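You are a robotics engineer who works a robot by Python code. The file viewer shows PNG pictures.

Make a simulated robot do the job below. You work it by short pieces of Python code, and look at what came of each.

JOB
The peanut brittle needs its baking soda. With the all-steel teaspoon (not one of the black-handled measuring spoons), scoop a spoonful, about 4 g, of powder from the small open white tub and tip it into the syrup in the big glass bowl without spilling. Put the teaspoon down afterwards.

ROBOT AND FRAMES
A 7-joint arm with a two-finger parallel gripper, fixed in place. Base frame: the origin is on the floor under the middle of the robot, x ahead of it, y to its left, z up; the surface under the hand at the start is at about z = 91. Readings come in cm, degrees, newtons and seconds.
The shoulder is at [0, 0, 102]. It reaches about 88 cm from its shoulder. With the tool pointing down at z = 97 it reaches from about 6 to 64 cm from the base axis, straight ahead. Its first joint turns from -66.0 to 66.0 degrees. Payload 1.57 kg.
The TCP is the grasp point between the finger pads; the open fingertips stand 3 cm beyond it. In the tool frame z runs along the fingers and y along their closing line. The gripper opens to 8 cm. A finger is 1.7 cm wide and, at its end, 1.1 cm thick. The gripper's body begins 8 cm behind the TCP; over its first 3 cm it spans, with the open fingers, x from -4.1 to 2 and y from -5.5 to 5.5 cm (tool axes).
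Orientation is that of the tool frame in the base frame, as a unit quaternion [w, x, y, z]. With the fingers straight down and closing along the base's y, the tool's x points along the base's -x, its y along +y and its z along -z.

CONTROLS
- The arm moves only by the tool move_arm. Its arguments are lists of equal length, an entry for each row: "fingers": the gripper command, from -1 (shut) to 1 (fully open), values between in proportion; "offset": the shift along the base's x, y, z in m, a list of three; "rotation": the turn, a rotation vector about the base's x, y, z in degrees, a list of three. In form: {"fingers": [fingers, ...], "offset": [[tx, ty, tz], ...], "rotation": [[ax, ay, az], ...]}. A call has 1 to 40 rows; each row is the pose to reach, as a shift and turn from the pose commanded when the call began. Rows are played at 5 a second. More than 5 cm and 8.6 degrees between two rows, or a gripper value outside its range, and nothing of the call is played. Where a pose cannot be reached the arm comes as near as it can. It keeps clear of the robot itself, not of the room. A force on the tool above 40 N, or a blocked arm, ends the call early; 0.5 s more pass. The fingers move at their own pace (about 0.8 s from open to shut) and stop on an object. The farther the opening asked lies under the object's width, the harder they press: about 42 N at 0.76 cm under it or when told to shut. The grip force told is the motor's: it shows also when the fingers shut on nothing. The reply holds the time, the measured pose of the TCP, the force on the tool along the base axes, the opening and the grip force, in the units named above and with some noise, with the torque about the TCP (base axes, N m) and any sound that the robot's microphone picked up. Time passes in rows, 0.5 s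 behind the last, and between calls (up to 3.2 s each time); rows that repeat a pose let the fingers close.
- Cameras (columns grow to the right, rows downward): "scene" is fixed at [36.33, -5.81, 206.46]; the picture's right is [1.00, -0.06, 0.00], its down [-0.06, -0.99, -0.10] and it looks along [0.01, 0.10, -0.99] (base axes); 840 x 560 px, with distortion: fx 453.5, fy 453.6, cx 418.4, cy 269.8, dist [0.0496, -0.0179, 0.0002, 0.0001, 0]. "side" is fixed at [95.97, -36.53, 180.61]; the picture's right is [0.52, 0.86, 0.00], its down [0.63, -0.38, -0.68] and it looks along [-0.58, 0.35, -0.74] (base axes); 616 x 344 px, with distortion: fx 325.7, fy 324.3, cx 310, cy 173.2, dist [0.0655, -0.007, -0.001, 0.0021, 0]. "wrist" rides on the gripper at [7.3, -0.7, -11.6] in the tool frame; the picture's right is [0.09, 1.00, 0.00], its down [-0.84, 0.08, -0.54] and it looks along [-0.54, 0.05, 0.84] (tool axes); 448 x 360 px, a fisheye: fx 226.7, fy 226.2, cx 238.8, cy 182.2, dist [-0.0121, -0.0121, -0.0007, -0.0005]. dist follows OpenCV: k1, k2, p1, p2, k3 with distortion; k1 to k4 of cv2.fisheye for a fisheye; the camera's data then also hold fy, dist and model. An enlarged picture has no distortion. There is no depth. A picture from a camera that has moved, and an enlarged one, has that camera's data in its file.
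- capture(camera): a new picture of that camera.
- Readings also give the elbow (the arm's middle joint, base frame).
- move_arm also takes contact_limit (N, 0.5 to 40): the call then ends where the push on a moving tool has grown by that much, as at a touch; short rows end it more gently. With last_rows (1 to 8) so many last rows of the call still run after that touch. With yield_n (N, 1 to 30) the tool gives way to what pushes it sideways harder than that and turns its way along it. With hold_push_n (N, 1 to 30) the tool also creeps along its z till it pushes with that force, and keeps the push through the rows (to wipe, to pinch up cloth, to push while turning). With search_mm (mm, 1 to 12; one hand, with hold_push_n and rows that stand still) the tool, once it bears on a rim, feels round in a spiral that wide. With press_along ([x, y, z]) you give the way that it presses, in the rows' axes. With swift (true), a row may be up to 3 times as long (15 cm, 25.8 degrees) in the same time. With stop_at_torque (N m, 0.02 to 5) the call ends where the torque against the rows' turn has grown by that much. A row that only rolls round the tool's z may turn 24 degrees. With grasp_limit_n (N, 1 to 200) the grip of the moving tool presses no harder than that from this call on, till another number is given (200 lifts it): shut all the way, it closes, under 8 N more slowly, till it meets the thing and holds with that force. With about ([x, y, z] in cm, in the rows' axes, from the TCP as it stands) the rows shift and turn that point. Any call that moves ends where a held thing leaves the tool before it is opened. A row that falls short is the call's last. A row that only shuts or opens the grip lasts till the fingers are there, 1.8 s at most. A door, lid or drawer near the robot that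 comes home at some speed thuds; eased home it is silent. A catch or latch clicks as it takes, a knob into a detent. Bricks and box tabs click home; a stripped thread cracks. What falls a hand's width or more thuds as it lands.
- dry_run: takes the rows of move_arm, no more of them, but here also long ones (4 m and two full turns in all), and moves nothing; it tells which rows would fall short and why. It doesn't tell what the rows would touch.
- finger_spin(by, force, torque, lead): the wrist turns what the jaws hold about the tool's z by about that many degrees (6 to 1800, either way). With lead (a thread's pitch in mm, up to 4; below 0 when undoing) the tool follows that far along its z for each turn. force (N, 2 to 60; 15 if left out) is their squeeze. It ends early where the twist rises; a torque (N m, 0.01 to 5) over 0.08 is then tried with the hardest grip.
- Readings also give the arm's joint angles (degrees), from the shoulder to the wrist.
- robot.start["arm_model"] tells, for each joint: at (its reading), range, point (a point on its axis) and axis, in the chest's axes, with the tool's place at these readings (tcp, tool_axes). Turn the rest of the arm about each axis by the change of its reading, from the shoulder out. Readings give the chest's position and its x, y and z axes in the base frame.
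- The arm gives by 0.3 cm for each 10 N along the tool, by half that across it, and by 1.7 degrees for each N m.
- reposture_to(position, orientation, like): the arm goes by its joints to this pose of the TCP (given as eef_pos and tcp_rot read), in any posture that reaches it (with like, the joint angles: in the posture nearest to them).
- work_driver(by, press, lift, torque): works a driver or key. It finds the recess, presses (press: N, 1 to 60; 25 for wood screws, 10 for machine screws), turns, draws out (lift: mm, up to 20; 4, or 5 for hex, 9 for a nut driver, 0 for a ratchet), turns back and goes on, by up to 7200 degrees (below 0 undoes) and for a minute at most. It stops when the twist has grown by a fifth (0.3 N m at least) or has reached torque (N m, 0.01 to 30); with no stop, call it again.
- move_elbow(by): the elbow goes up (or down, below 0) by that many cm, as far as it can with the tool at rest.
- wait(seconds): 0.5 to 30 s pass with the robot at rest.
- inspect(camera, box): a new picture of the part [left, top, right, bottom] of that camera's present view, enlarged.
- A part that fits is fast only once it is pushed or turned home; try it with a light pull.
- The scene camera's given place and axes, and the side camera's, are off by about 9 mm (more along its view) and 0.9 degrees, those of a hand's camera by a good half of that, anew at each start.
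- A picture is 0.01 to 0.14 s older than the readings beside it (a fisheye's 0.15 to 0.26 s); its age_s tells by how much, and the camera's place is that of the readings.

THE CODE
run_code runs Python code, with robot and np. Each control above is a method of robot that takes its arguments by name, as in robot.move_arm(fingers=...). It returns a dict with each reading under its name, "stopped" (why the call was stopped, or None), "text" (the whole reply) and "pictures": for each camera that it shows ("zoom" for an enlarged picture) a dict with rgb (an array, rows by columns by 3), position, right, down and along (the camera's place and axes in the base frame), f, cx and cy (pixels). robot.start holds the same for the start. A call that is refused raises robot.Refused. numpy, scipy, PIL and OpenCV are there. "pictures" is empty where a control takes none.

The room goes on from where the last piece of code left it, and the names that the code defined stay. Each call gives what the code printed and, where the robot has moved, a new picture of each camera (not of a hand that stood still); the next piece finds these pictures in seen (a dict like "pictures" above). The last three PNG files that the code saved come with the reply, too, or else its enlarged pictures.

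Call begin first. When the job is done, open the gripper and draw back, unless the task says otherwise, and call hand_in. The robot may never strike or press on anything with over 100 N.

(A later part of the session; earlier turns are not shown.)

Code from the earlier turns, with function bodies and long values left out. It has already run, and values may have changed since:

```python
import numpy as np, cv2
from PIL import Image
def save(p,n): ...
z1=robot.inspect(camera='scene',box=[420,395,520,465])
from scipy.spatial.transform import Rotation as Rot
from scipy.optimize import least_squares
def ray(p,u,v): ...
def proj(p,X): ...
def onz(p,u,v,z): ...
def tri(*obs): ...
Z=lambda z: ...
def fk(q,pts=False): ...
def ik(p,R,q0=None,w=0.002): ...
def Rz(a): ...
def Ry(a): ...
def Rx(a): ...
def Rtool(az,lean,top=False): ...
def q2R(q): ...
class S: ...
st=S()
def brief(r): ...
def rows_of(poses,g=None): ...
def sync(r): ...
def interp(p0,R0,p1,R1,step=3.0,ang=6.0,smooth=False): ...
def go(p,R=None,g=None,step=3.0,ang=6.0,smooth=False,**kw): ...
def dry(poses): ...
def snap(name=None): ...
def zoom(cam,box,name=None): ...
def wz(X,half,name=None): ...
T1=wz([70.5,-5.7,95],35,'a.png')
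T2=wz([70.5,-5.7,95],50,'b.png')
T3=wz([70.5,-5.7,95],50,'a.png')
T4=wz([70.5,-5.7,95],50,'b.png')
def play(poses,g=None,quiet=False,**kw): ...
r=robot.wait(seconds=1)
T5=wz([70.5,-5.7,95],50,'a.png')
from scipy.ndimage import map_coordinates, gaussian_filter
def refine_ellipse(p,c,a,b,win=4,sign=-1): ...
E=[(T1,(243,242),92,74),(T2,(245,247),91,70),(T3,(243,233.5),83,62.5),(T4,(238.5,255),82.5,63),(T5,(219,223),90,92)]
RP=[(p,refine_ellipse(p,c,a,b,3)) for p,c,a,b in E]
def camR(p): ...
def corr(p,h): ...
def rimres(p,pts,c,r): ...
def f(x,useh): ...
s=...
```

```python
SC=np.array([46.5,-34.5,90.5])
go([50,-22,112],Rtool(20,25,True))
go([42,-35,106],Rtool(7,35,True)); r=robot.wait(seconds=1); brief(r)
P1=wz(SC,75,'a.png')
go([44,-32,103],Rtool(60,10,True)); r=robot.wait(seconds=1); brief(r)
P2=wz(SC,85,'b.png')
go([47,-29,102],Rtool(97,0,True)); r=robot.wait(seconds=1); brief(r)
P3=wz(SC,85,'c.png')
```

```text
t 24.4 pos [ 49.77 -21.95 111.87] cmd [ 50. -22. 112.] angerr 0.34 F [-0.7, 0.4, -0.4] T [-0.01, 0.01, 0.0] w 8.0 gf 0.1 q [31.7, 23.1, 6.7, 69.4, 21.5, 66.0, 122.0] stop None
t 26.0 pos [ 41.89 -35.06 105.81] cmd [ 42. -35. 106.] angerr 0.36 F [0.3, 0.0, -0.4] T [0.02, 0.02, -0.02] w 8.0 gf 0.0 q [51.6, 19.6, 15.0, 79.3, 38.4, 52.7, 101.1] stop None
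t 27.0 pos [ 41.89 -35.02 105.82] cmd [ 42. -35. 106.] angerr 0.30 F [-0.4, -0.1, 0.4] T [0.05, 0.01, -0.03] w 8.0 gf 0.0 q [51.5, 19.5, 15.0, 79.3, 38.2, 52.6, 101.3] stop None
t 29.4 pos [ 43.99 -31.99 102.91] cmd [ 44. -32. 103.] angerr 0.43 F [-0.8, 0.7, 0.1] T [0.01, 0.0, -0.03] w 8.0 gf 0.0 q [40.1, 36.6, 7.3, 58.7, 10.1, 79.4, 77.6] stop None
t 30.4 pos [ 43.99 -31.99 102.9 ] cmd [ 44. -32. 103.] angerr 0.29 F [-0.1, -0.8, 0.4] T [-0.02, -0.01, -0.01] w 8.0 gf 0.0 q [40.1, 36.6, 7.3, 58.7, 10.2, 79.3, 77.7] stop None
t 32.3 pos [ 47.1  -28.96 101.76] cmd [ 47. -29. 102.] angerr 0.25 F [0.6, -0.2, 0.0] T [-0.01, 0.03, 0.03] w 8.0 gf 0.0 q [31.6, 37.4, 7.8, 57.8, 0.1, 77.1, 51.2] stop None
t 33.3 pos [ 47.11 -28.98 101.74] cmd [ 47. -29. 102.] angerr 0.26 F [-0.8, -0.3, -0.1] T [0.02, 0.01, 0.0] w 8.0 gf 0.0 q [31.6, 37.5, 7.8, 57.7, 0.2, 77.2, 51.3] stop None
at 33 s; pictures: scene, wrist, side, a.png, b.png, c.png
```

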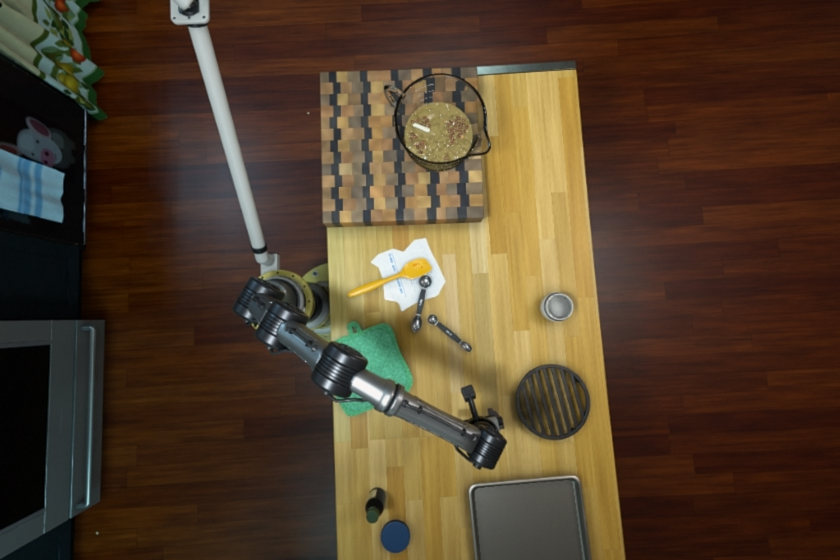

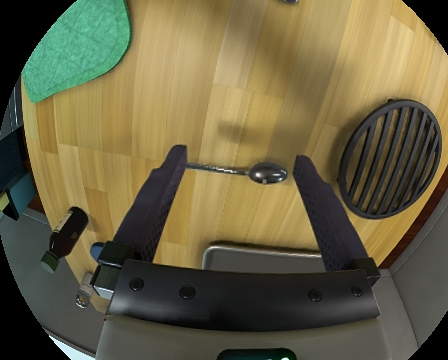

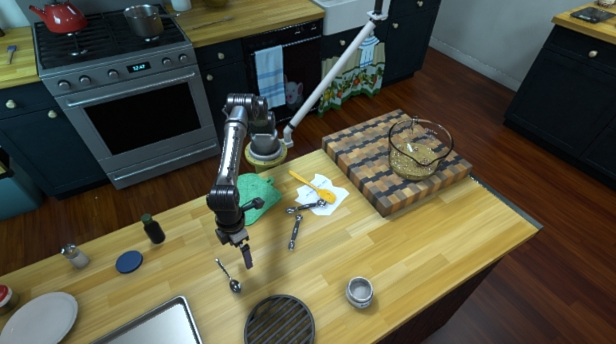

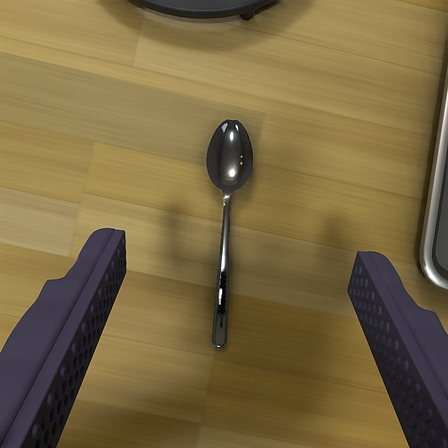

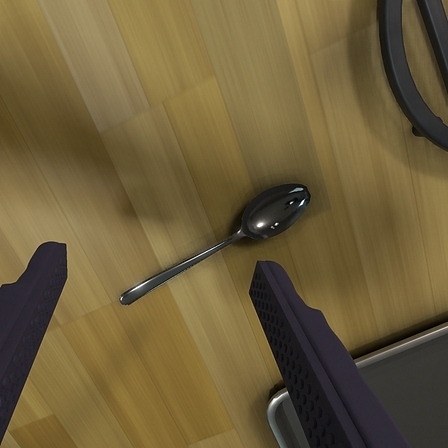

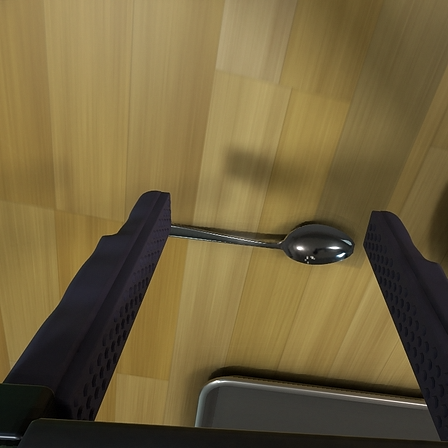

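```python
go([47,-22,99],Rtool(97,-30,True)); r=robot.wait(seconds=1); brief(r)
P4=wz(SC,70,'a.png')
print(P4['position'])
```

```text
t 34.6 pos [ 47.04 -21.98  98.75] cmd [ 47. -22.  99.] angerr 0.06 F [0.1, -0.4, 0.3] T [0.01, -0.01, -0.02] w 8.0 gf 0.1 q [13.6, 22.5, 17.3, 83.6, -36.7, 51.3, 91.5] stop None
t 35.6 pos [ 47.03 -22.03  98.74] cmd [ 47. -22.  99.] angerr 0.35 F [-0.9, 0.4, -0.1] T [0.0, 0.04, 0.01] w 8.0 gf 0.1 q [13.7, 22.6, 17.3, 83.5, -36.4, 51.4, 91.2] stop None
[ 44.79 -10.12 105.12]
at 36 s; pictures: scene, wrist, side, a.png
```

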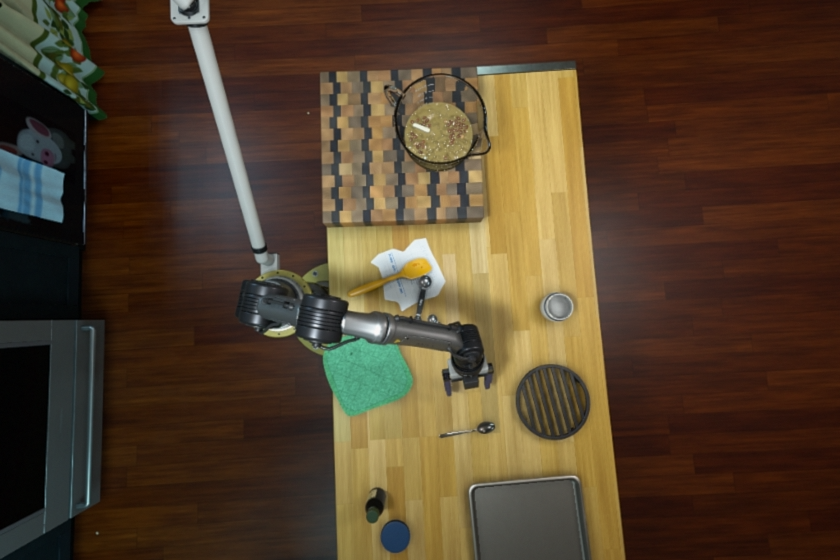

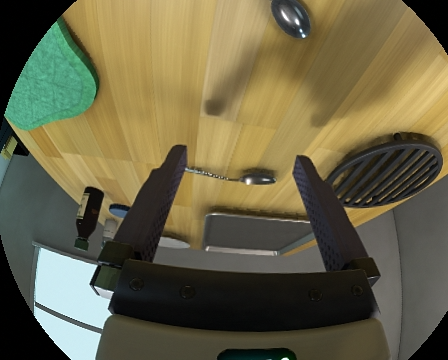

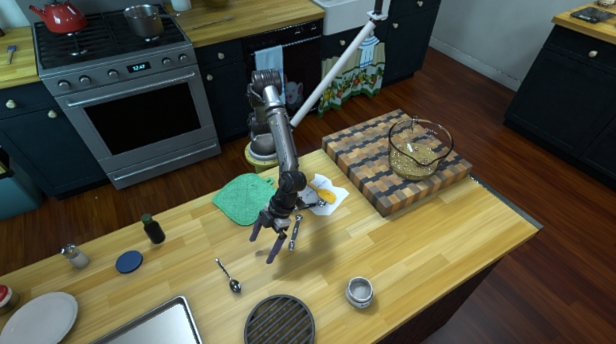

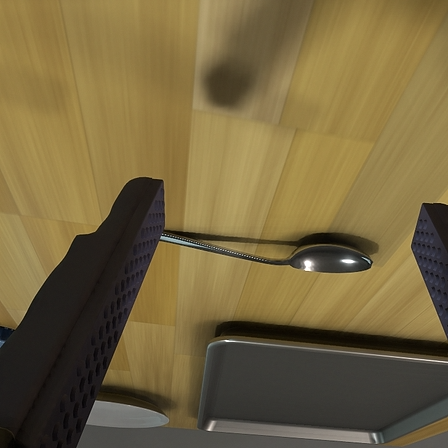

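```python
go([46,-20,99],Rtool(97,-32,True)); r=robot.wait(seconds=1); brief(r)
go([44.5,-20,99],Rtool(97,-32,True)); r=robot.wait(seconds=1); brief(r)
P5=wz(SC,50,'a.png')
im=Image.fromarray(P5['rgb']).rotate(180).resize((1344,1344),Image.LANCZOS).crop((0,400,1344,900)); im.save('b.png')

def tabmask(p):
    im=np.asarray(p['rgb']).astype(np.uint8); hsv=cv2.cvtColor(cv2.GaussianBlur(im,(3,3),0),cv2.COLOR_RGB2HSV)
    m=((hsv[...,0]>=14)&(hsv[...,0]<=30)&(hsv[...,1]>75)&(hsv[...,2]>60)).astype(np.uint8)
    m=cv2.morphologyEx(m,cv2.MORPH_OPEN,np.ones((7,7),np.uint8))
    return cv2.erode(m,np.ones((9,9),np.uint8),borderValue=0).astype(float)
def ortho(p,z,xs,ys):
    X,Y=np.meshgrid(xs,ys); uv=proj(p,np.c_[X.ravel(),Y.ravel(),np.full(X.size,z)])
    u=uv[:,0].reshape(X.shape).astype(np.float32); v=uv[:,1].reshape(X.shape).astype(np.float32)
    return cv2.remap(np.asarray(p['rgb']).astype(np.uint8),u,v,cv2.INTER_LINEAR), cv2.remap(tabmask(p).astype(np.float32),u,v,cv2.INTER_LINEAR)
h0=s.x[4:].copy()
xs=np.arange(33,60,.07); ys=np.arange(-22,-46,-.07)
ims=[ortho(corr(p,h0),90.5,xs,ys)[0] for p in (P1,P2,P3,P4,P5)]+[ortho(Z(z1),90.5,xs,ys)[0]]
Image.fromarray(np.vstack([np.hstack(ims[:3]),np.hstack(ims[3:])])).save('c.png')
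```

```text
t 36.2 pos [ 45.97 -19.91  98.54] cmd [ 46. -20.  99.] angerr 0.44 F [0.5, -1.1, 0.3] T [0.02, -0.01, -0.01] w 8.0 gf 0.0 q [10.6, 19.9, 19.2, 86.6, -40.0, 51.5, 97.0] stop None
t 37.2 pos [ 45.93 -19.92  98.55] cmd [ 46. -20.  99.] angerr 0.41 F [0.4, -0.1, 0.7] T [-0.01, 0.0, 0.04] w 8.0 gf 0.0 q [10.7, 19.9, 19.1, 86.7, -39.8, 51.6, 96.8] stop None
t 37.8 pos [ 44.53 -20.02  98.68] cmd [ 44.5 -20.   99. ] angerr 0.42 F [1.5, -0.6, -0.6] T [0.01, -0.03, -0.03] w 8.0 gf 0.0 q [11.1, 17.4, 20.1, 89.4, -40.5, 50.3, 97.6] stop None
t 38.8 pos [ 44.55 -20.02  98.67] cmd [ 44.5 -20.   99. ] angerr 0.49 F [0.3, 0.7, -1.7] T [0.0, 0.0, 0.02] w 8.0 gf 0.0 q [11.1, 17.5, 20.1, 89.3, -40.5, 50.4, 97.5] stop None
at 39 s; pictures: scene, wrist, side, a.png, b.png, c.png
```

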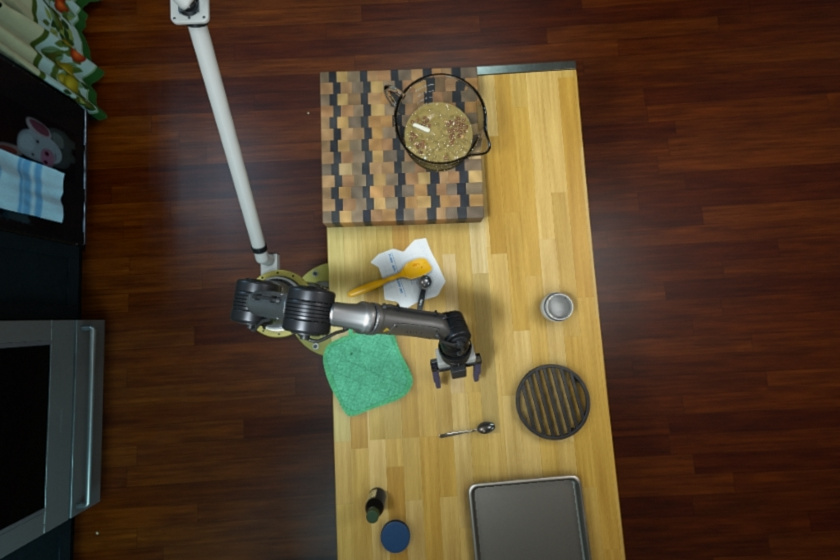

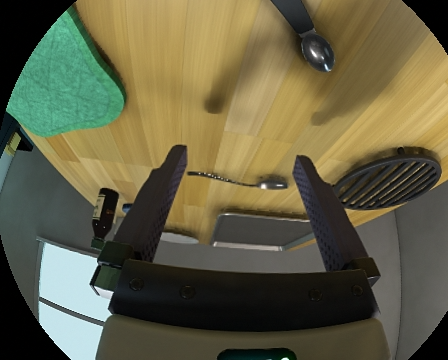

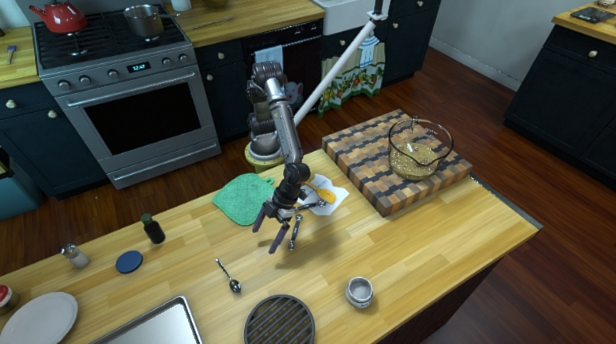

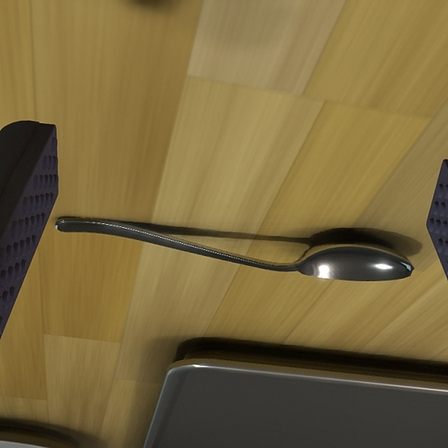

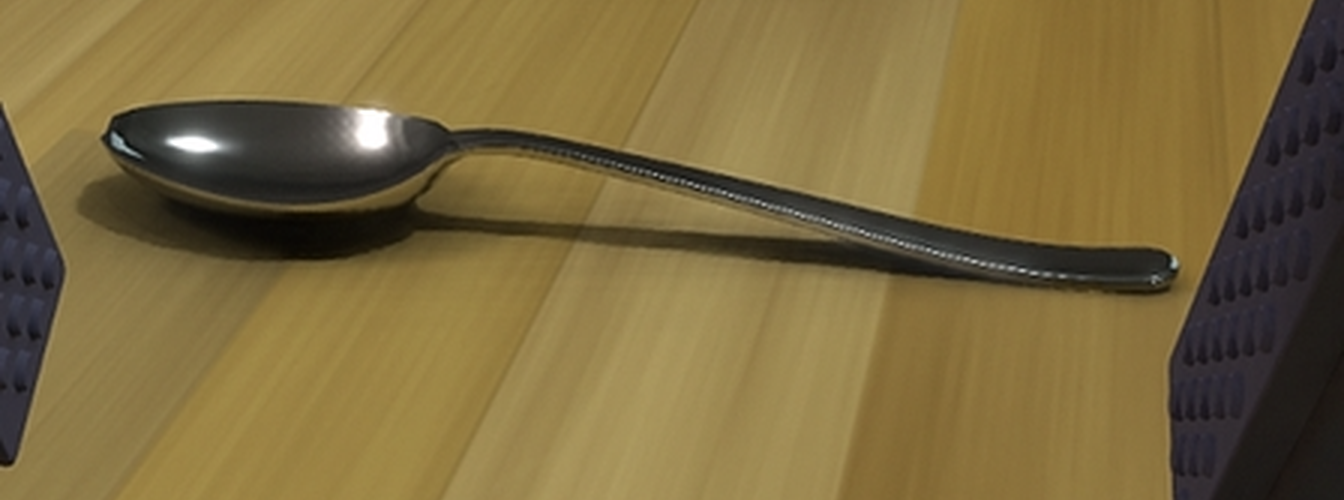

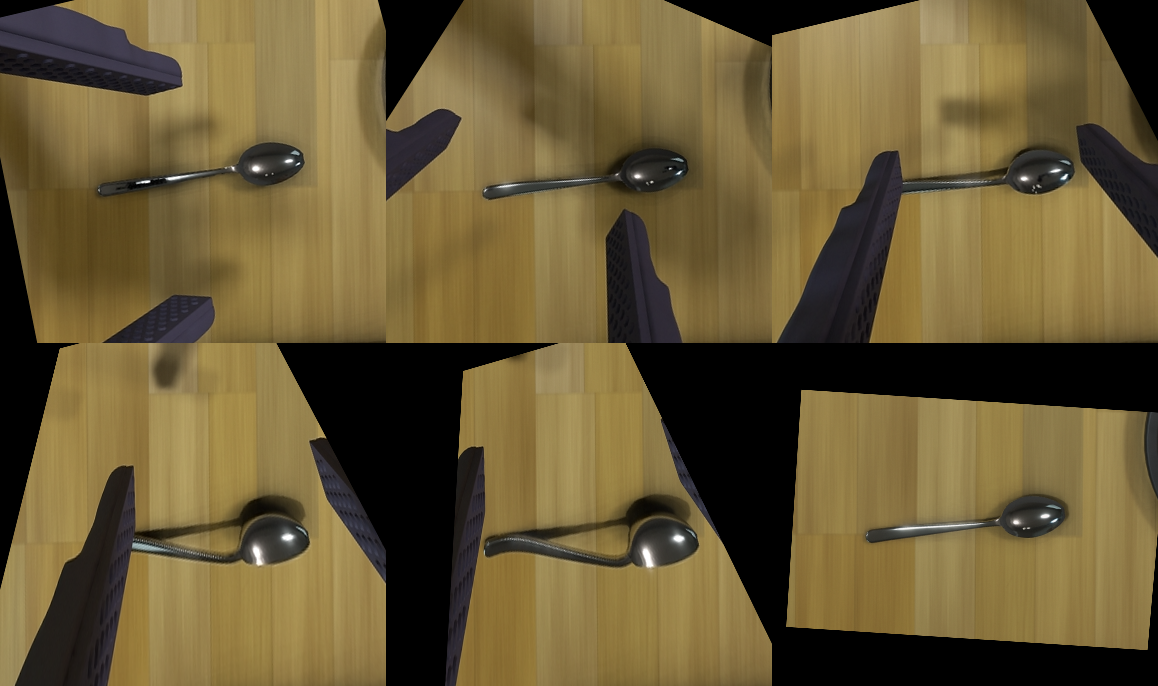

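```python
def feat(im):
    g=np.log(im.astype(np.float32)+10)
    g=g[...,0]*.3+g[...,1]*.4+g[...,2]*.3
    g=gaussian_filter(g,1.0)
    gy,gx=np.gradient(g); 
    return np.dstack([gx,gy*3]).astype(np.float32)
def matches(pics,h,z,xs,ys,ref=0,hw=22,sr=12):
    O=[ortho(corr(p,h),z,xs,ys) for p in pics]; F=[feat(o[0]) for o in O]; out=[]
    for a in range(len(pics)):
        for b in range(a+1,len(pics)):
            for iy in range(hw+sr,len(ys)-hw-sr,hw):
                for ix in range(hw+sr,len(xs)-hw-sr,hw):
                    if O[a][1][iy-hw:iy+hw+1,ix-hw:ix+hw+1].min()<.9 or O[b][1][iy-hw-4:iy+hw+5,ix-hw-4:ix+hw+5].min()<.9: continue
                    t=F[a][iy-hw:iy+hw+1,ix-hw:ix+hw+1]; I=F[b][iy-hw-sr:iy+hw+sr+1,ix-hw-sr:ix+hw+sr+1]
                    c=cv2.matchTemplate(I,t,cv2.TM_CCOEFF_NORMED); j,i=np.unravel_index(c.argmax(),c.shape)
                    if c[j,i]<.6 or not(2<=i<2*sr-1 and 2<=j<2*sr-1): continue
                    cy=c[j,i]-.5*(c[j-2,i]+c[j+2,i]); cx=c[j,i]-.5*(c[j,i-2]+c[j,i+2])
                    dx=i-sr+.5*(c[j,i-1]-c[j,i+1])/(c[j,i-1]-2*c[j,i]+c[j,i+1]); dy=j-sr+.5*(c[j-1,i]-c[j+1,i])/(c[j-1,i]-2*c[j,i]+c[j+1,i])
                    A=np.array([xs[ix],ys[iy],z]); B=A+[dx*(xs[1]-xs[0]),dy*(ys[1]-ys[0]),0]
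                    out.append((pics[a],proj(corr(pics[a],h),A)[0],pics[b],proj(corr(pics[b],h),B)[0],float(cx>.08),float(cy>.08)))
    return out
M=matches([P1,P2,P3,P4,P5],h0,90.8,xs,ys)
M2=matches([T1,T2,T3,T4,T5],h0,90.8,np.arange(58,82,.07),np.arange(8,-20,-.07))
print(len(M),sum(m[4] for m in M),sum(m[5] for m in M),len(M2),sum(m[4] for m in M2),sum(m[5] for m in M2))
allp=[P1,P2,P3,P4,P5,T1,T2,T3,T4,T5]; idx={id(p):i for i,p in enumerate(allp)}
MM=M+M2
ia=np.array([idx[id(m[0])] for m in MM]); ib=np.array([idx[id(m[2])] for m in MM]); ua=np.array([m[1] for m in MM]); ub=np.array([m[3] for m in MM]); W=np.array([m[4:] for m in MM])
def onzv(p,uv,z):
    o=np.array(p['position']); d=((uv[:,0]-p['cx'])/p['f'])[:,None]*p['right']+((uv[:,1]-p['cy'])/p['f'])[:,None]*p['down']+p['along']
    return o+d*((z-o[2])/d[:,2])[:,None]
def f2(x,ret=False):
    h=x[4:10]; z=x[10]; e=x[11:].reshape(-1,6); C=[corr(p,h+e[i]) for i,p in enumerate(allp)]
    A=np.zeros((len(MM),3));B=A.copy()
    for i,c in enumerate(C):
        A[ia==i]=onzv(c,ua[ia==i],z); B[ib==i]=onzv(c,ub[ib==i],z)
    d=(A-B)[:,:2]*W
    if ret: return C,d
    return np.r_[d.ravel()/.06,np.concatenate([rimres(C[idx[id(p)]],pts,x[:3],x[3])/0.03/np.sqrt(len(pts)/10) for p,pts in RP]),h[:3]/.35,h[3:]/.35,e[:,:3].ravel()/.05,e[:,3:].ravel()/.1]
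s2=least_squares(f2,np.r_[s.x,90.8,np.zeros(60)],loss='soft_l1')
print(s2.x[:11],s2.cost); print(np.sqrt(np.diag(np.linalg.inv(s2.jac.T@s2.jac)))[:11]); print(s2.x[11:].reshape(-1,6))
C,d=f2(s2.x,True); print(np.median(np.abs(d[W>0])))
HE=s2.x[4:10]
```

```text
298 298.0 57.0 12 11.0 4.0
[70.84 -5.08 95.8   3.19 -0.19 -0.08 -0.39 -0.07  0.22 -0.03 90.87] 24.181178906604384
[0.06 0.05 0.14 0.02 0.09 0.1  0.26 0.12 0.17 0.19 0.1 ]
[[ 0.03 -0.02  0.08  0.01  0.06  0.09]
 [-0.02 -0.04  0.    0.06 -0.03 -0.05]
 [-0.02  0.11 -0.03 -0.09 -0.03 -0.03]
 [-0.01 -0.01  0.01 -0.01  0.01 -0.01]
 [ 0.01  0.   -0.06 -0.06  0.01  0.03]
 [ 0.03  0.01 -0.   -0.01  0.07  0.02]
 [ 0.01 -0.04  0.    0.06  0.01 -0.04]
 [ 0.01  0.03  0.04 -0.06  0.02 -0.01]
 [-0.02 -0.03  0.02  0.08 -0.04  0.01]
 [-0.02  0.03 -0.12  0.   -0.04 -0.01]]
0.004018140499898237
at 39 s; pictures: none, as the robot has not moved
```

```python
c1,c2,c3,c4,c5=C[:5]
def big(p,name,box,k):
    Image.fromarray(p['rgb']).crop(box).resize(((box[2]-box[0])*k,(box[3]-box[1])*k),Image.LANCZOS).save(name)
print('end',tri((c1,219,348),(c2,120,301),(c5,56,225)))
print('tip',tri((c1,232,119.5),(c2,311,194),(c3,355,247),(c4,373,263),(c5,414,268)))
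print('neck',tri((c1,227,194),(c2,243,232),(c3,281,246),(c4,290,262),(c5,298,266)))
e=tri((c1,219,348),(c2,120,301),(c5,56,225))[0]; t=tri((c1,232,119.5),(c2,311,194),(c3,355,247),(c4,373,263),(c5,414,268))[0]
ax=(t-e); ax[2]=0; Ls=np.linalg.norm(ax); ax/=Ls; nn=np.array([-ax[1],ax[0],0]); print(Ls,np.degrees(np.arctan2(ax[1],ax[0])))
# project side view on the spoon's vertical mid-plane
def onplane(p,o,a,b,sa,sb):
    A,B=np.meshgrid(sa,sb); X=o+A.ravel()[:,None]*a+B.ravel()[:,None]*b
    uv=proj(p,X); return cv2.remap(np.asarray(p['rgb']).astype(np.uint8),uv[:,0].reshape(A.shape).astype(np.float32),uv[:,1].reshape(A.shape).astype(np.float32),cv2.INTER_CUBIC)
def grid(im,sa,sb):
    im=im.copy()
    for v in range(int(np.ceil(sa.min())),int(sa.max())+1):
        i=np.argmin(abs(sa-v)); im[:,i]=(im[:,i]*.5+np.array([0,127,127])).astype(np.uint8); cv2.putText(im,str(v),(i+2,12),0,.4,(255,255,255),1)
    for v in range(int(np.ceil(sb.min())),int(sb.max())+1):
        i=np.argmin(abs(sb-v)); im[i]=(im[i]*.5+np.array([0,127,127])).astype(np.uint8); cv2.putText(im,str(v),(2,i-2),0,.4,(255,255,255),1)
    return im
o=np.array([e[0],e[1],90.87]); sa=np.arange(-1,15.5,1/70); sb=np.arange(3,-1,-1/70); sc=np.arange(2.2,-2.2,-1/70)
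Image.fromarray(np.vstack([grid(onplane(c5,o,ax,np.array([0,0,1.]),sa,sb),sa,sb),grid(onplane(c1,o+[0,0,.3],ax,nn,sa,sc),sa,sc),grid(onplane(c1,o+[0,0,1.1],ax,nn,sa,sc),sa,sc)])).save('a.png')
TC=s2.x[:3]
ims=[]
for c in (C[6],C[7],C[9]):
    im=cv2.resize(np.clip(c['rgb']*1.5,0,255).astype(np.uint8),None,fx=2,fy=2,interpolation=cv2.INTER_CUBIC)
    for dz,col in ((0,(255,0,0)),(1,(255,255,0)),(2,(0,255,0)),(3,(0,255,255))):
        tt=np.linspace(0,2*np.pi,60); uv=proj(c,TC+np.c_[2.93*np.cos(tt),2.93*np.sin(tt),-dz+0*tt])*2+.5
        for u,v in uv: cv2.circle(im,(int(u),int(v)),1,col,-1)
    ims.append(im[230:700,230:700])
Image.fromarray(np.hstack(ims)).save('b.png')
```

```text
end (array([ 39.84, -35.27,  91.04]), [0.06, 0.06, 0.04])
tip (array([ 53.75, -33.38,  91.73]), [0.11, 0.2, 0.11, 0.03, 0.02])
neck (array([ 49.15, -33.94,  92.07]), [0.14, 0.01, 0.08, 0.12, 0.07])
14.038008183258098 7.736490580890855
at 39 s; pictures: a.png, b.png
```

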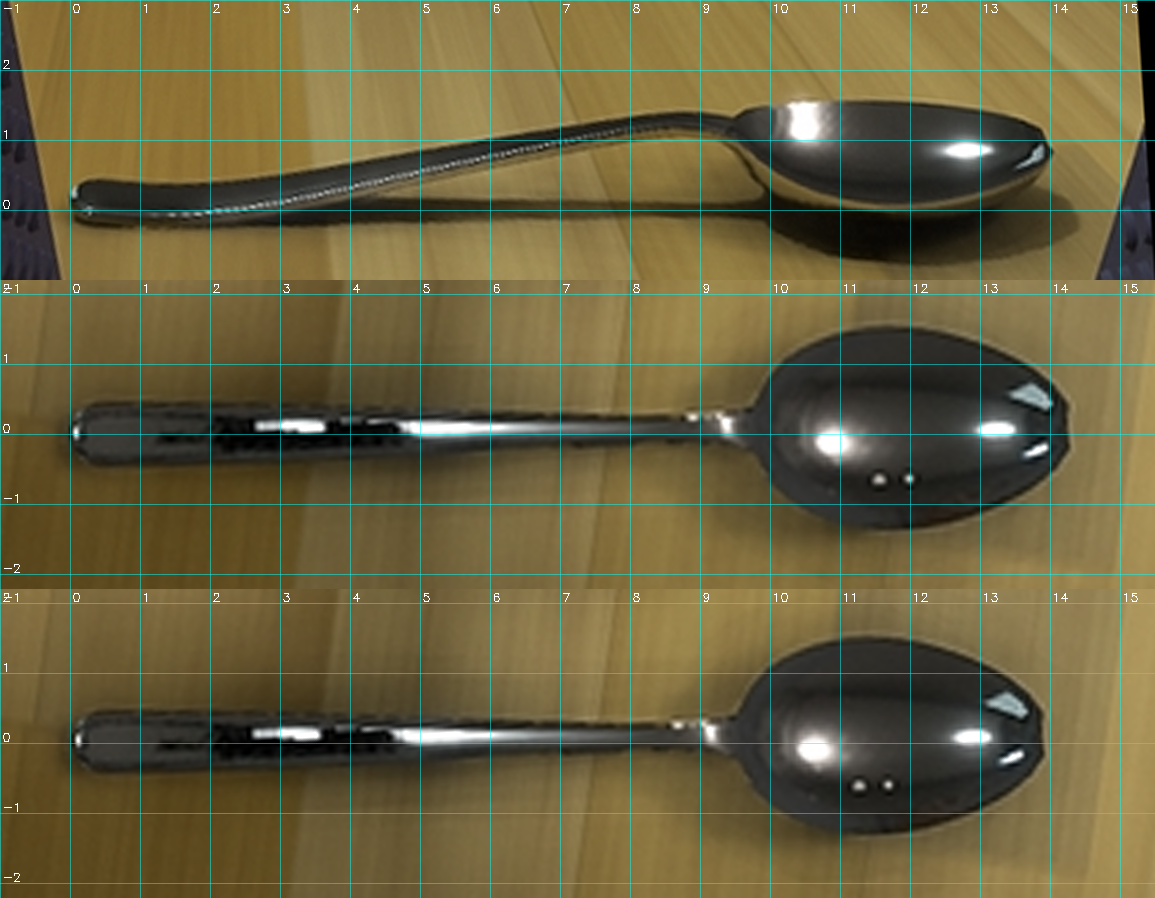

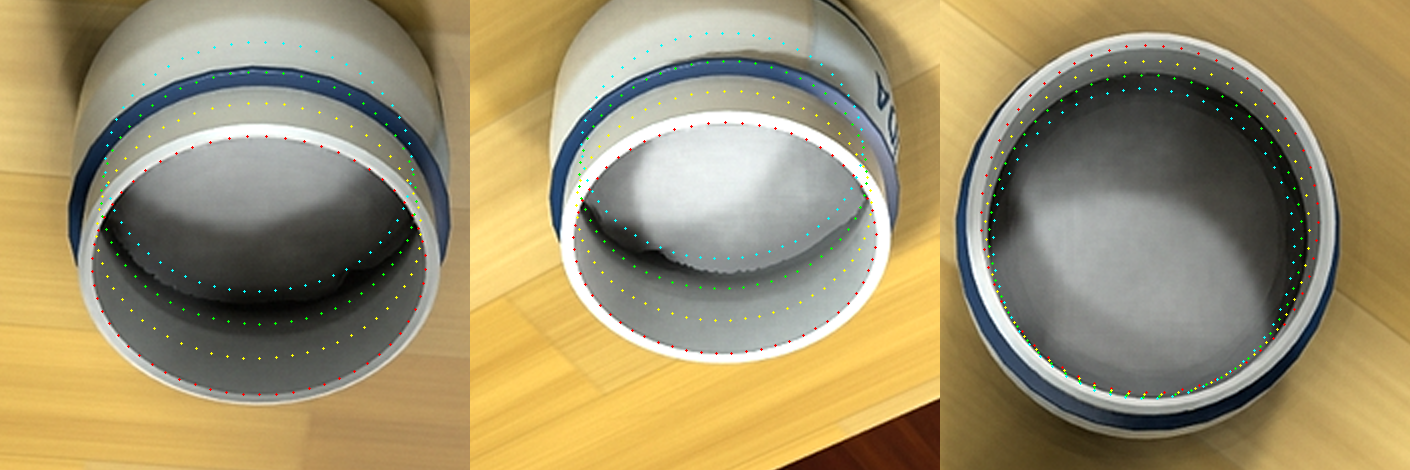

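```python
F1=zoom('side',[240,195,315,262],'a.png')
B1=zoom('side',[110,195,210,280],'b.png')
B2=zoom('scene',[340,470,440,560],'c.png')
```

```text
at 39 s; pictures: a.png, b.png, c.png
```

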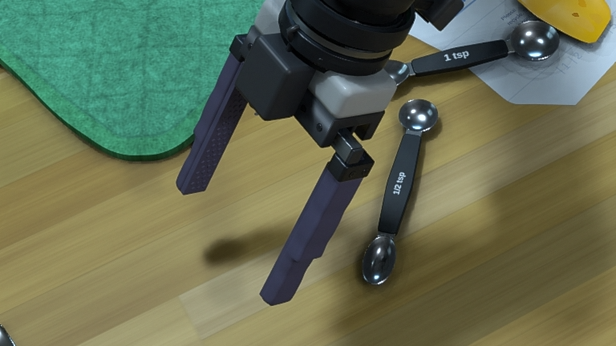

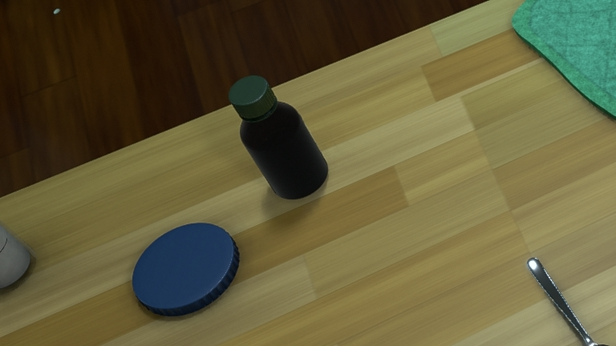

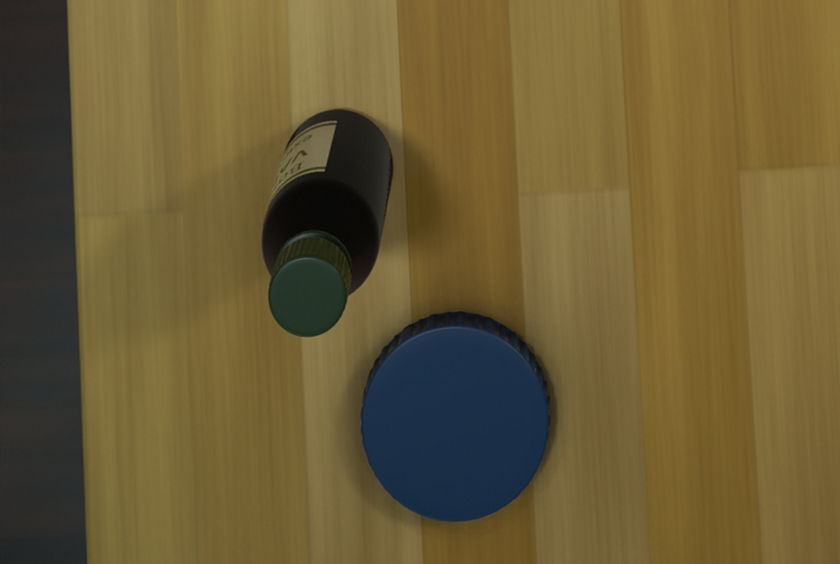

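```python
print('bottle top',tri((B2,307,297),(B1,249,90)))
AZ=7.74; TH0=55.
SO=np.array([e[0],e[1],90.87])+0.04*nn
RG=Rtool(AZ,TH0,True)
def tcp_for_corner(s_,h_): return SO+ax*s_+np.array([0,0,h_])-3*RG[:,2]+0.85*RG[:,0]
PG=tcp_for_corner(5.0,0.1); print(PG)
q,er=ik(PG,RG,[58,20,30,85,80,48,50]); print(q,er); print(fk(q,True)[2])
go([46,-27,108],Rtool(60,0,True))
go([44,-33,108],Rtool(AZ,25,True))
print(dry(interp(st.p,st.R,PG+[0,0,10],RG)+interp(PG+[0,0,10],RG,PG,RG)))
go(PG+[0,0,10],RG,g=-0.3)
go(PG+[0,0,4],RG,step=1.5); r=robot.wait(seconds=1); brief(r)
G1=wz(SO+ax*6,60,'a.png')
```

```text
bottle top (array([ 23.44, -48.72, 100.86]), [0.03, 0.03])
[ 42.84 -34.83  93.39]
[56.26 23.57 32.59 84.9  83.71 47.79 49.71] 9.731157088861099e-05
[[  0.     0.    90.2 ]
 [  0.     0.   102.  ]
 [  4.1   -6.14 118.94]
 [ 13.52 -20.23 126.85]
 [ 18.   -26.95 121.42]
 [ 24.9  -37.26 106.06]
 [ 30.26 -36.54 102.28]]
t 41.0 pos [ 45.83 -27.   107.74] cmd [ 46. -27. 108.] angerr 0.59 F [-0.7, 0.0, -0.1] T [-0.03, 0.03, -0.03] w 8.0 gf 0.0 q [30.9, 34.6, 3.1, 58.4, 0.6, 83.9, 88.9] stop None
t 43.4 pos [ 44.12 -33.31 107.84] cmd [ 44. -33. 108.] angerr 0.16 F [-0.4, 0.1, 0.0] T [-0.02, 0.05, -0.01] w 8.0 gf 0.0 q [44.7, 24.4, 9.1, 71.8, 22.7, 60.9, 118.9] stop None
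every row is in reach
t 44.8 pos [ 42.92 -34.72 103.23] cmd [ 42.84 -34.83 103.39] angerr 0.46 F [0.2, -0.4, 0.5] T [0.02, 0.02, 0.0] w 2.76 gf 0.0 q [56.1, 16.5, 26.5, 84.8, 73.0, 50.4, 66.5] stop None
t 46.0 pos [ 42.9  -34.9   97.26] cmd [ 42.84 -34.83  97.39] angerr 0.32 F [-0.4, -0.1, -0.6] T [0.01, -0.03, 0.03] w 2.76 gf 0.1 q [56.2, 19.9, 31.7, 84.3, 79.5, 48.5, 56.3] stop None
t 47.0 pos [ 42.96 -34.82  97.18] cmd [ 42.84 -34.83  97.39] angerr 0.26 F [0.1, -0.1, -0.4] T [-0.01, 0.01, 0.0] w 2.76 gf 0.0 q [56.1, 19.8, 31.6, 84.3, 79.5, 48.5, 56.4] stop None
at 47 s; pictures: scene, wrist, side, a.png
```

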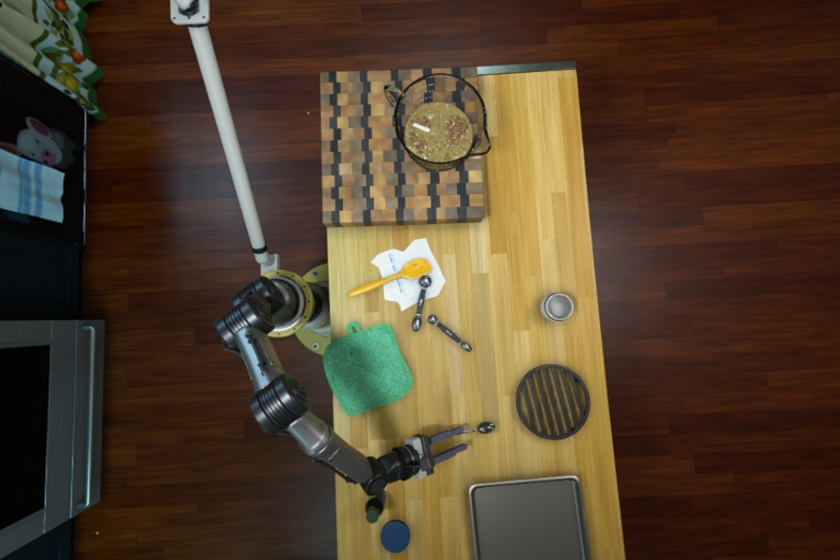

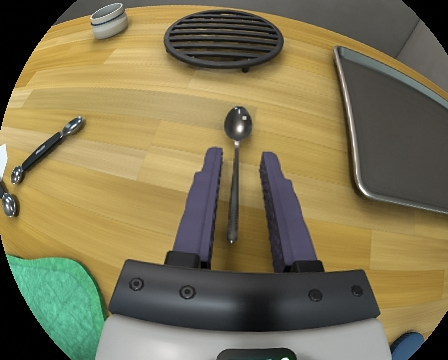

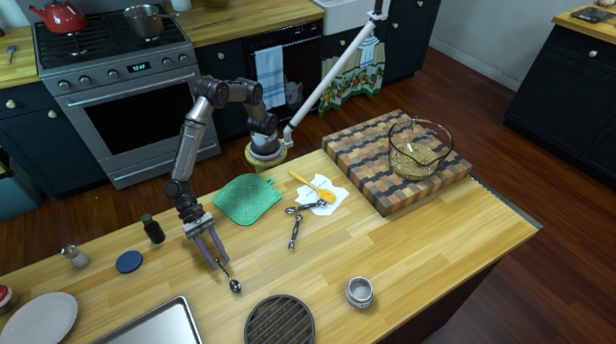

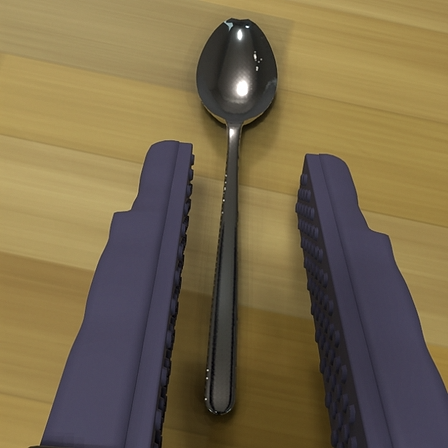

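```python
def meas(r=None):
    r=st.last if r is None else r
    return np.array(r['eef_pos']),q2R(r['tcp_rot'])
pm,Rm=meas(r); g1=corr(G1,HE)
for sx in (.85,-.85):
    for sy in (-1.38,1.38): print(sx,sy,proj(g1,pm+Rm@[sx,sy,3]))
print('spoon',proj(g1,[e,t,[49.15,-33.94,92.07]]))
r=go(PG+[0,0,1.0],RG,step=.5,contact_limit=3)
if not r['stopped']:
    r=go(PG+[0,0,-0.4],RG,step=.05,contact_limit=2.5)
print(r['text'])
G2=wz(SO+ax*6,60,'a.png')
```

```text
0.85 -1.38 [[191.46 138.8 ]]
0.85 1.38 [[298.62 147.91]]
-0.85 -1.38 [[188.02 197.04]]
-0.85 1.38 [[289.53 205.16]]
spoon [[220.3  413.22]
 [244.76  19.65]
 [237.25 121.44]]
t 48.6 pos [ 42.82 -34.84  94.21] cmd [ 42.84 -34.83  94.39] angerr 0.26 F [0.4, 0.4, 1.4] T [-0.01, 0.01, 0.0] w 2.76 gf 0.1 q [56.3, 21.6, 34.3, 83.7, 82.7, 48.1, 51.3] stop None
time: 53.5
eef_pos: [42.75, -34.76, 93.5]
tcp_rot: [-0.031, 0.884, 0.061, 0.462]
ft_force: [0.4, 0.2, 0.5]
ft_torque: [0.02, -0.04, 0.02]
grip_width: 2.76
grasp_force: 0.1
joint angles: [56.3, 22.3, 35.1, 83.4, 83.7, 47.9, 49.9]
elbow: [13.37, -20.19, 126.99]
joints allow a turn about the tool's z of: [120.0, -250.0]
chest position: [-0.05, -0.06, 102.09]
chest axes: [[1.0, 0.0, 0.0], [0.0, 1.0, 0.0], [0.0, 0.0, 1.0]]
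stopped in row 22: the force on the tool changed by as much as was asked; the commanded pose now lies on the row's line, as far along as the tool got
t 53.5 pos [ 42.75 -34.76  93.5 ] cmd [ 42.75 -34.76  93.5 ] angerr 0.00 F [0.4, 0.2, 0.5] T [0.02, -0.04, 0.02] w 2.76 gf 0.1 q [56.3, 22.3, 35.1, 83.4, 83.7, 47.9, 49.9] stop stopped in row 22: the force on the tool changed by as much as was asked; the commanded pose now lies on the row's line, as far along as the tool got
time: 53.5
eef_pos: [42.75, -34.76, 93.5]
tcp_rot: [-0.031, 0.884, 0.061, 0.462]
ft_force: [0.4, 0.2, 0.5]
ft_torque: [0.02, -0.04, 0.02]
grip_width: 2.76
grasp_force: 0.1
joint angles: [56.3, 22.3, 35.1, 83.4, 83.7, 47.9, 49.9]
elbow: [13.37, -20.19, 126.99]
joints allow a turn about the tool's z of: [120.0, -250.0]
chest position: [-0.05, -0.06, 102.09]
chest axes: [[1.0, 0.0, 0.0], [0.0, 1.0, 0.0], [0.0, 0.0, 1.0]]
stopped in row 22: the force on the tool changed by as much as was asked; the commanded pose now lies on the row's line, as far along as the tool got
at 53 s; pictures: scene, wrist, side, a.png
```

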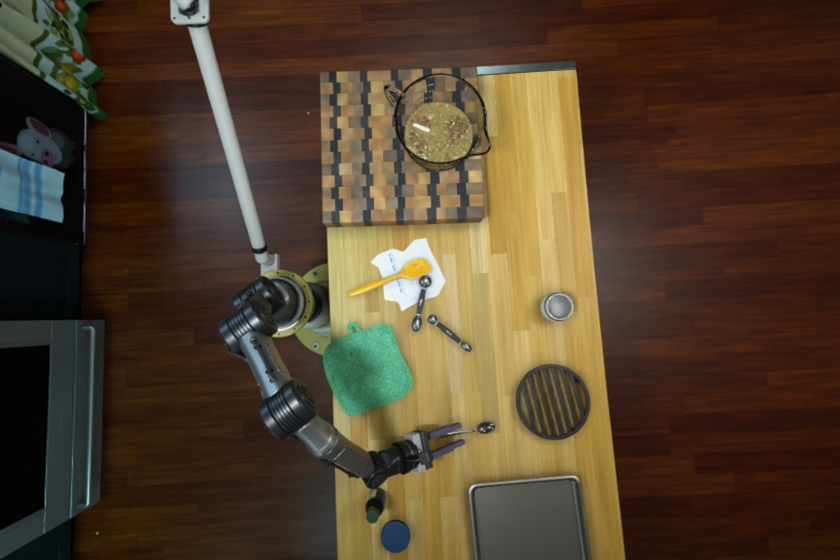

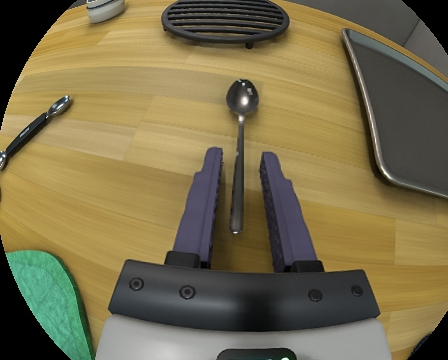

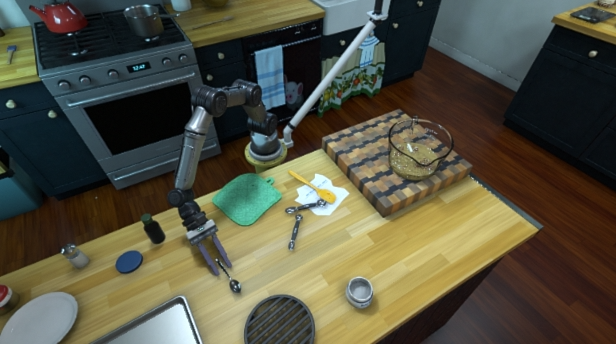

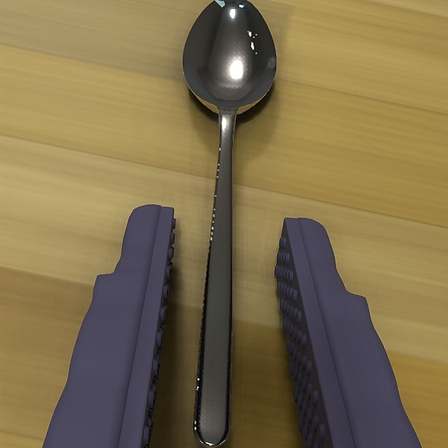

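```python
p=st.p+[0,0,-0.07]
r=play([(p,st.R)]*8,g=[-0.4,-0.5,-0.6,-0.7,-0.8,-0.9,-1,-1])
r=play([(st.p,st.R)]*4,g=-1); print(r['text'])
G3=wz(SO+ax*7,65,'a.png')
PGR,RGR=meas(r)
```

```text
t 55.3 pos [ 42.8  -34.71  93.49] cmd [ 42.75 -34.76  93.43] angerr 0.37 F [-1.4, 0.1, 3.2] T [0.03, -0.03, -0.02] w 0.61 gf 42.2 q [56.3, 22.4, 35.1, 83.3, 83.9, 48.3, 49.6] stop None
t 56.2 pos [ 42.8  -34.71  93.49] cmd [ 42.75 -34.76  93.43] angerr 0.37 F [0.2, 0.3, 2.6] T [-0.01, -0.01, 0.03] w 0.61 gf 41.7 q [56.3, 22.4, 35.1, 83.3, 83.9, 48.3, 49.6] stop None
time: 56.2
eef_pos: [42.8, -34.71, 93.49]
tcp_rot: [-0.032, 0.883, 0.061, 0.465]
ft_force: [0.2, 0.3, 2.6]
mean force: [0.05, 0.45, 2.9]
ft_torque: [-0.01, -0.01, 0.03]
grip_width: 0.61
grasp_force: 41.7
joint angles: [56.3, 22.4, 35.1, 83.3, 83.9, 48.3, 49.6]
elbow: [13.54, -20.14, 126.63]
joints allow a turn about the tool's z of: [120.0, -250.0]
chest position: [-0.05, -0.06, 102.09]
chest axes: [[1.0, 0.0, 0.0], [0.0, 1.0, 0.0], [0.0, 0.0, 1.0]]
at 56 s; pictures: scene, wrist, side, a.png
```

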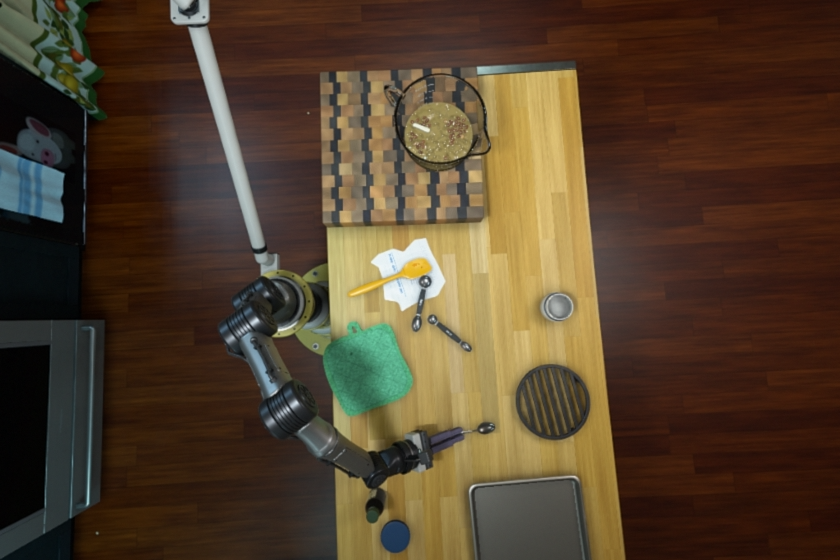

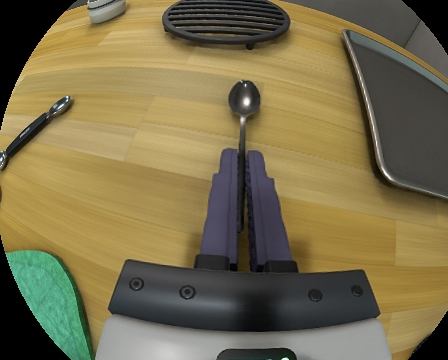

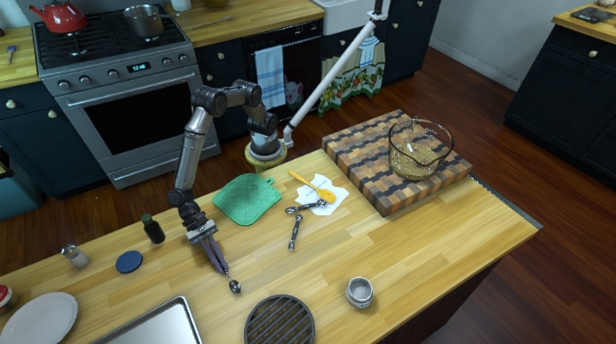

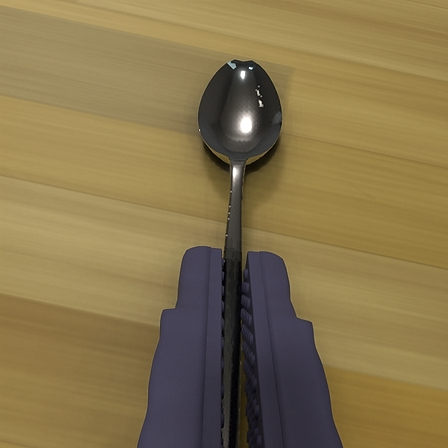

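```python
g3=corr(G3,HE)
print('pred',proj(g3,[t,[49.15,-33.94,92.07]]))
go(st.p+[0,0,2],step=.5); r=go(st.p+[0,0,10],step=2); r=robot.wait(seconds=1); brief(r)
pm,Rm=meas(r)
Xc=pm+Rm@(RGR.T@(SO+ax*7-PGR))
G4=wz(Xc,65,'a.png')
Image.fromarray(np.hstack([G3['rgb'],G4['rgb']])).save('a.png')
print(G3['cx'],G3['cy'],G3['f'],G4['cx'],G4['cy'],G4['f'])
```

```text
pred [[241.72  61.06]
 [234.85 158.35]]
t 57.3 pos [ 42.81 -34.82  95.4 ] cmd [ 42.75 -34.76  95.43] angerr 0.26 F [0.3, 0.0, -1.6] T [-0.02, -0.01, -0.05] w 0.61 gf 42.2 q [56.3, 21.1, 33.3, 83.9, 81.5, 48.5, 53.0] stop None
t 58.7 pos [ 42.79 -34.87 105.45] cmd [ 42.75 -34.76 105.43] angerr 0.28 F [0.3, -0.1, -1.0] T [0.01, 0.02, 0.01] w 0.61 gf 42.1 q [56.5, 16.0, 24.1, 84.0, 70.0, 52.1, 70.8] stop None
t 59.7 pos [ 42.87 -34.92 105.39] cmd [ 42.75 -34.76 105.43] angerr 0.28 F [-0.2, 0.6, 1.0] T [0.0, 0.03, -0.02] w 0.61 gf 42.8 q [56.5, 16.1, 24.2, 84.0, 70.2, 52.1, 70.7] stop None
224.8 330.3 555.9 221.7 327.7 557.1
at 60 s; pictures: scene, wrist, side, a.png
```

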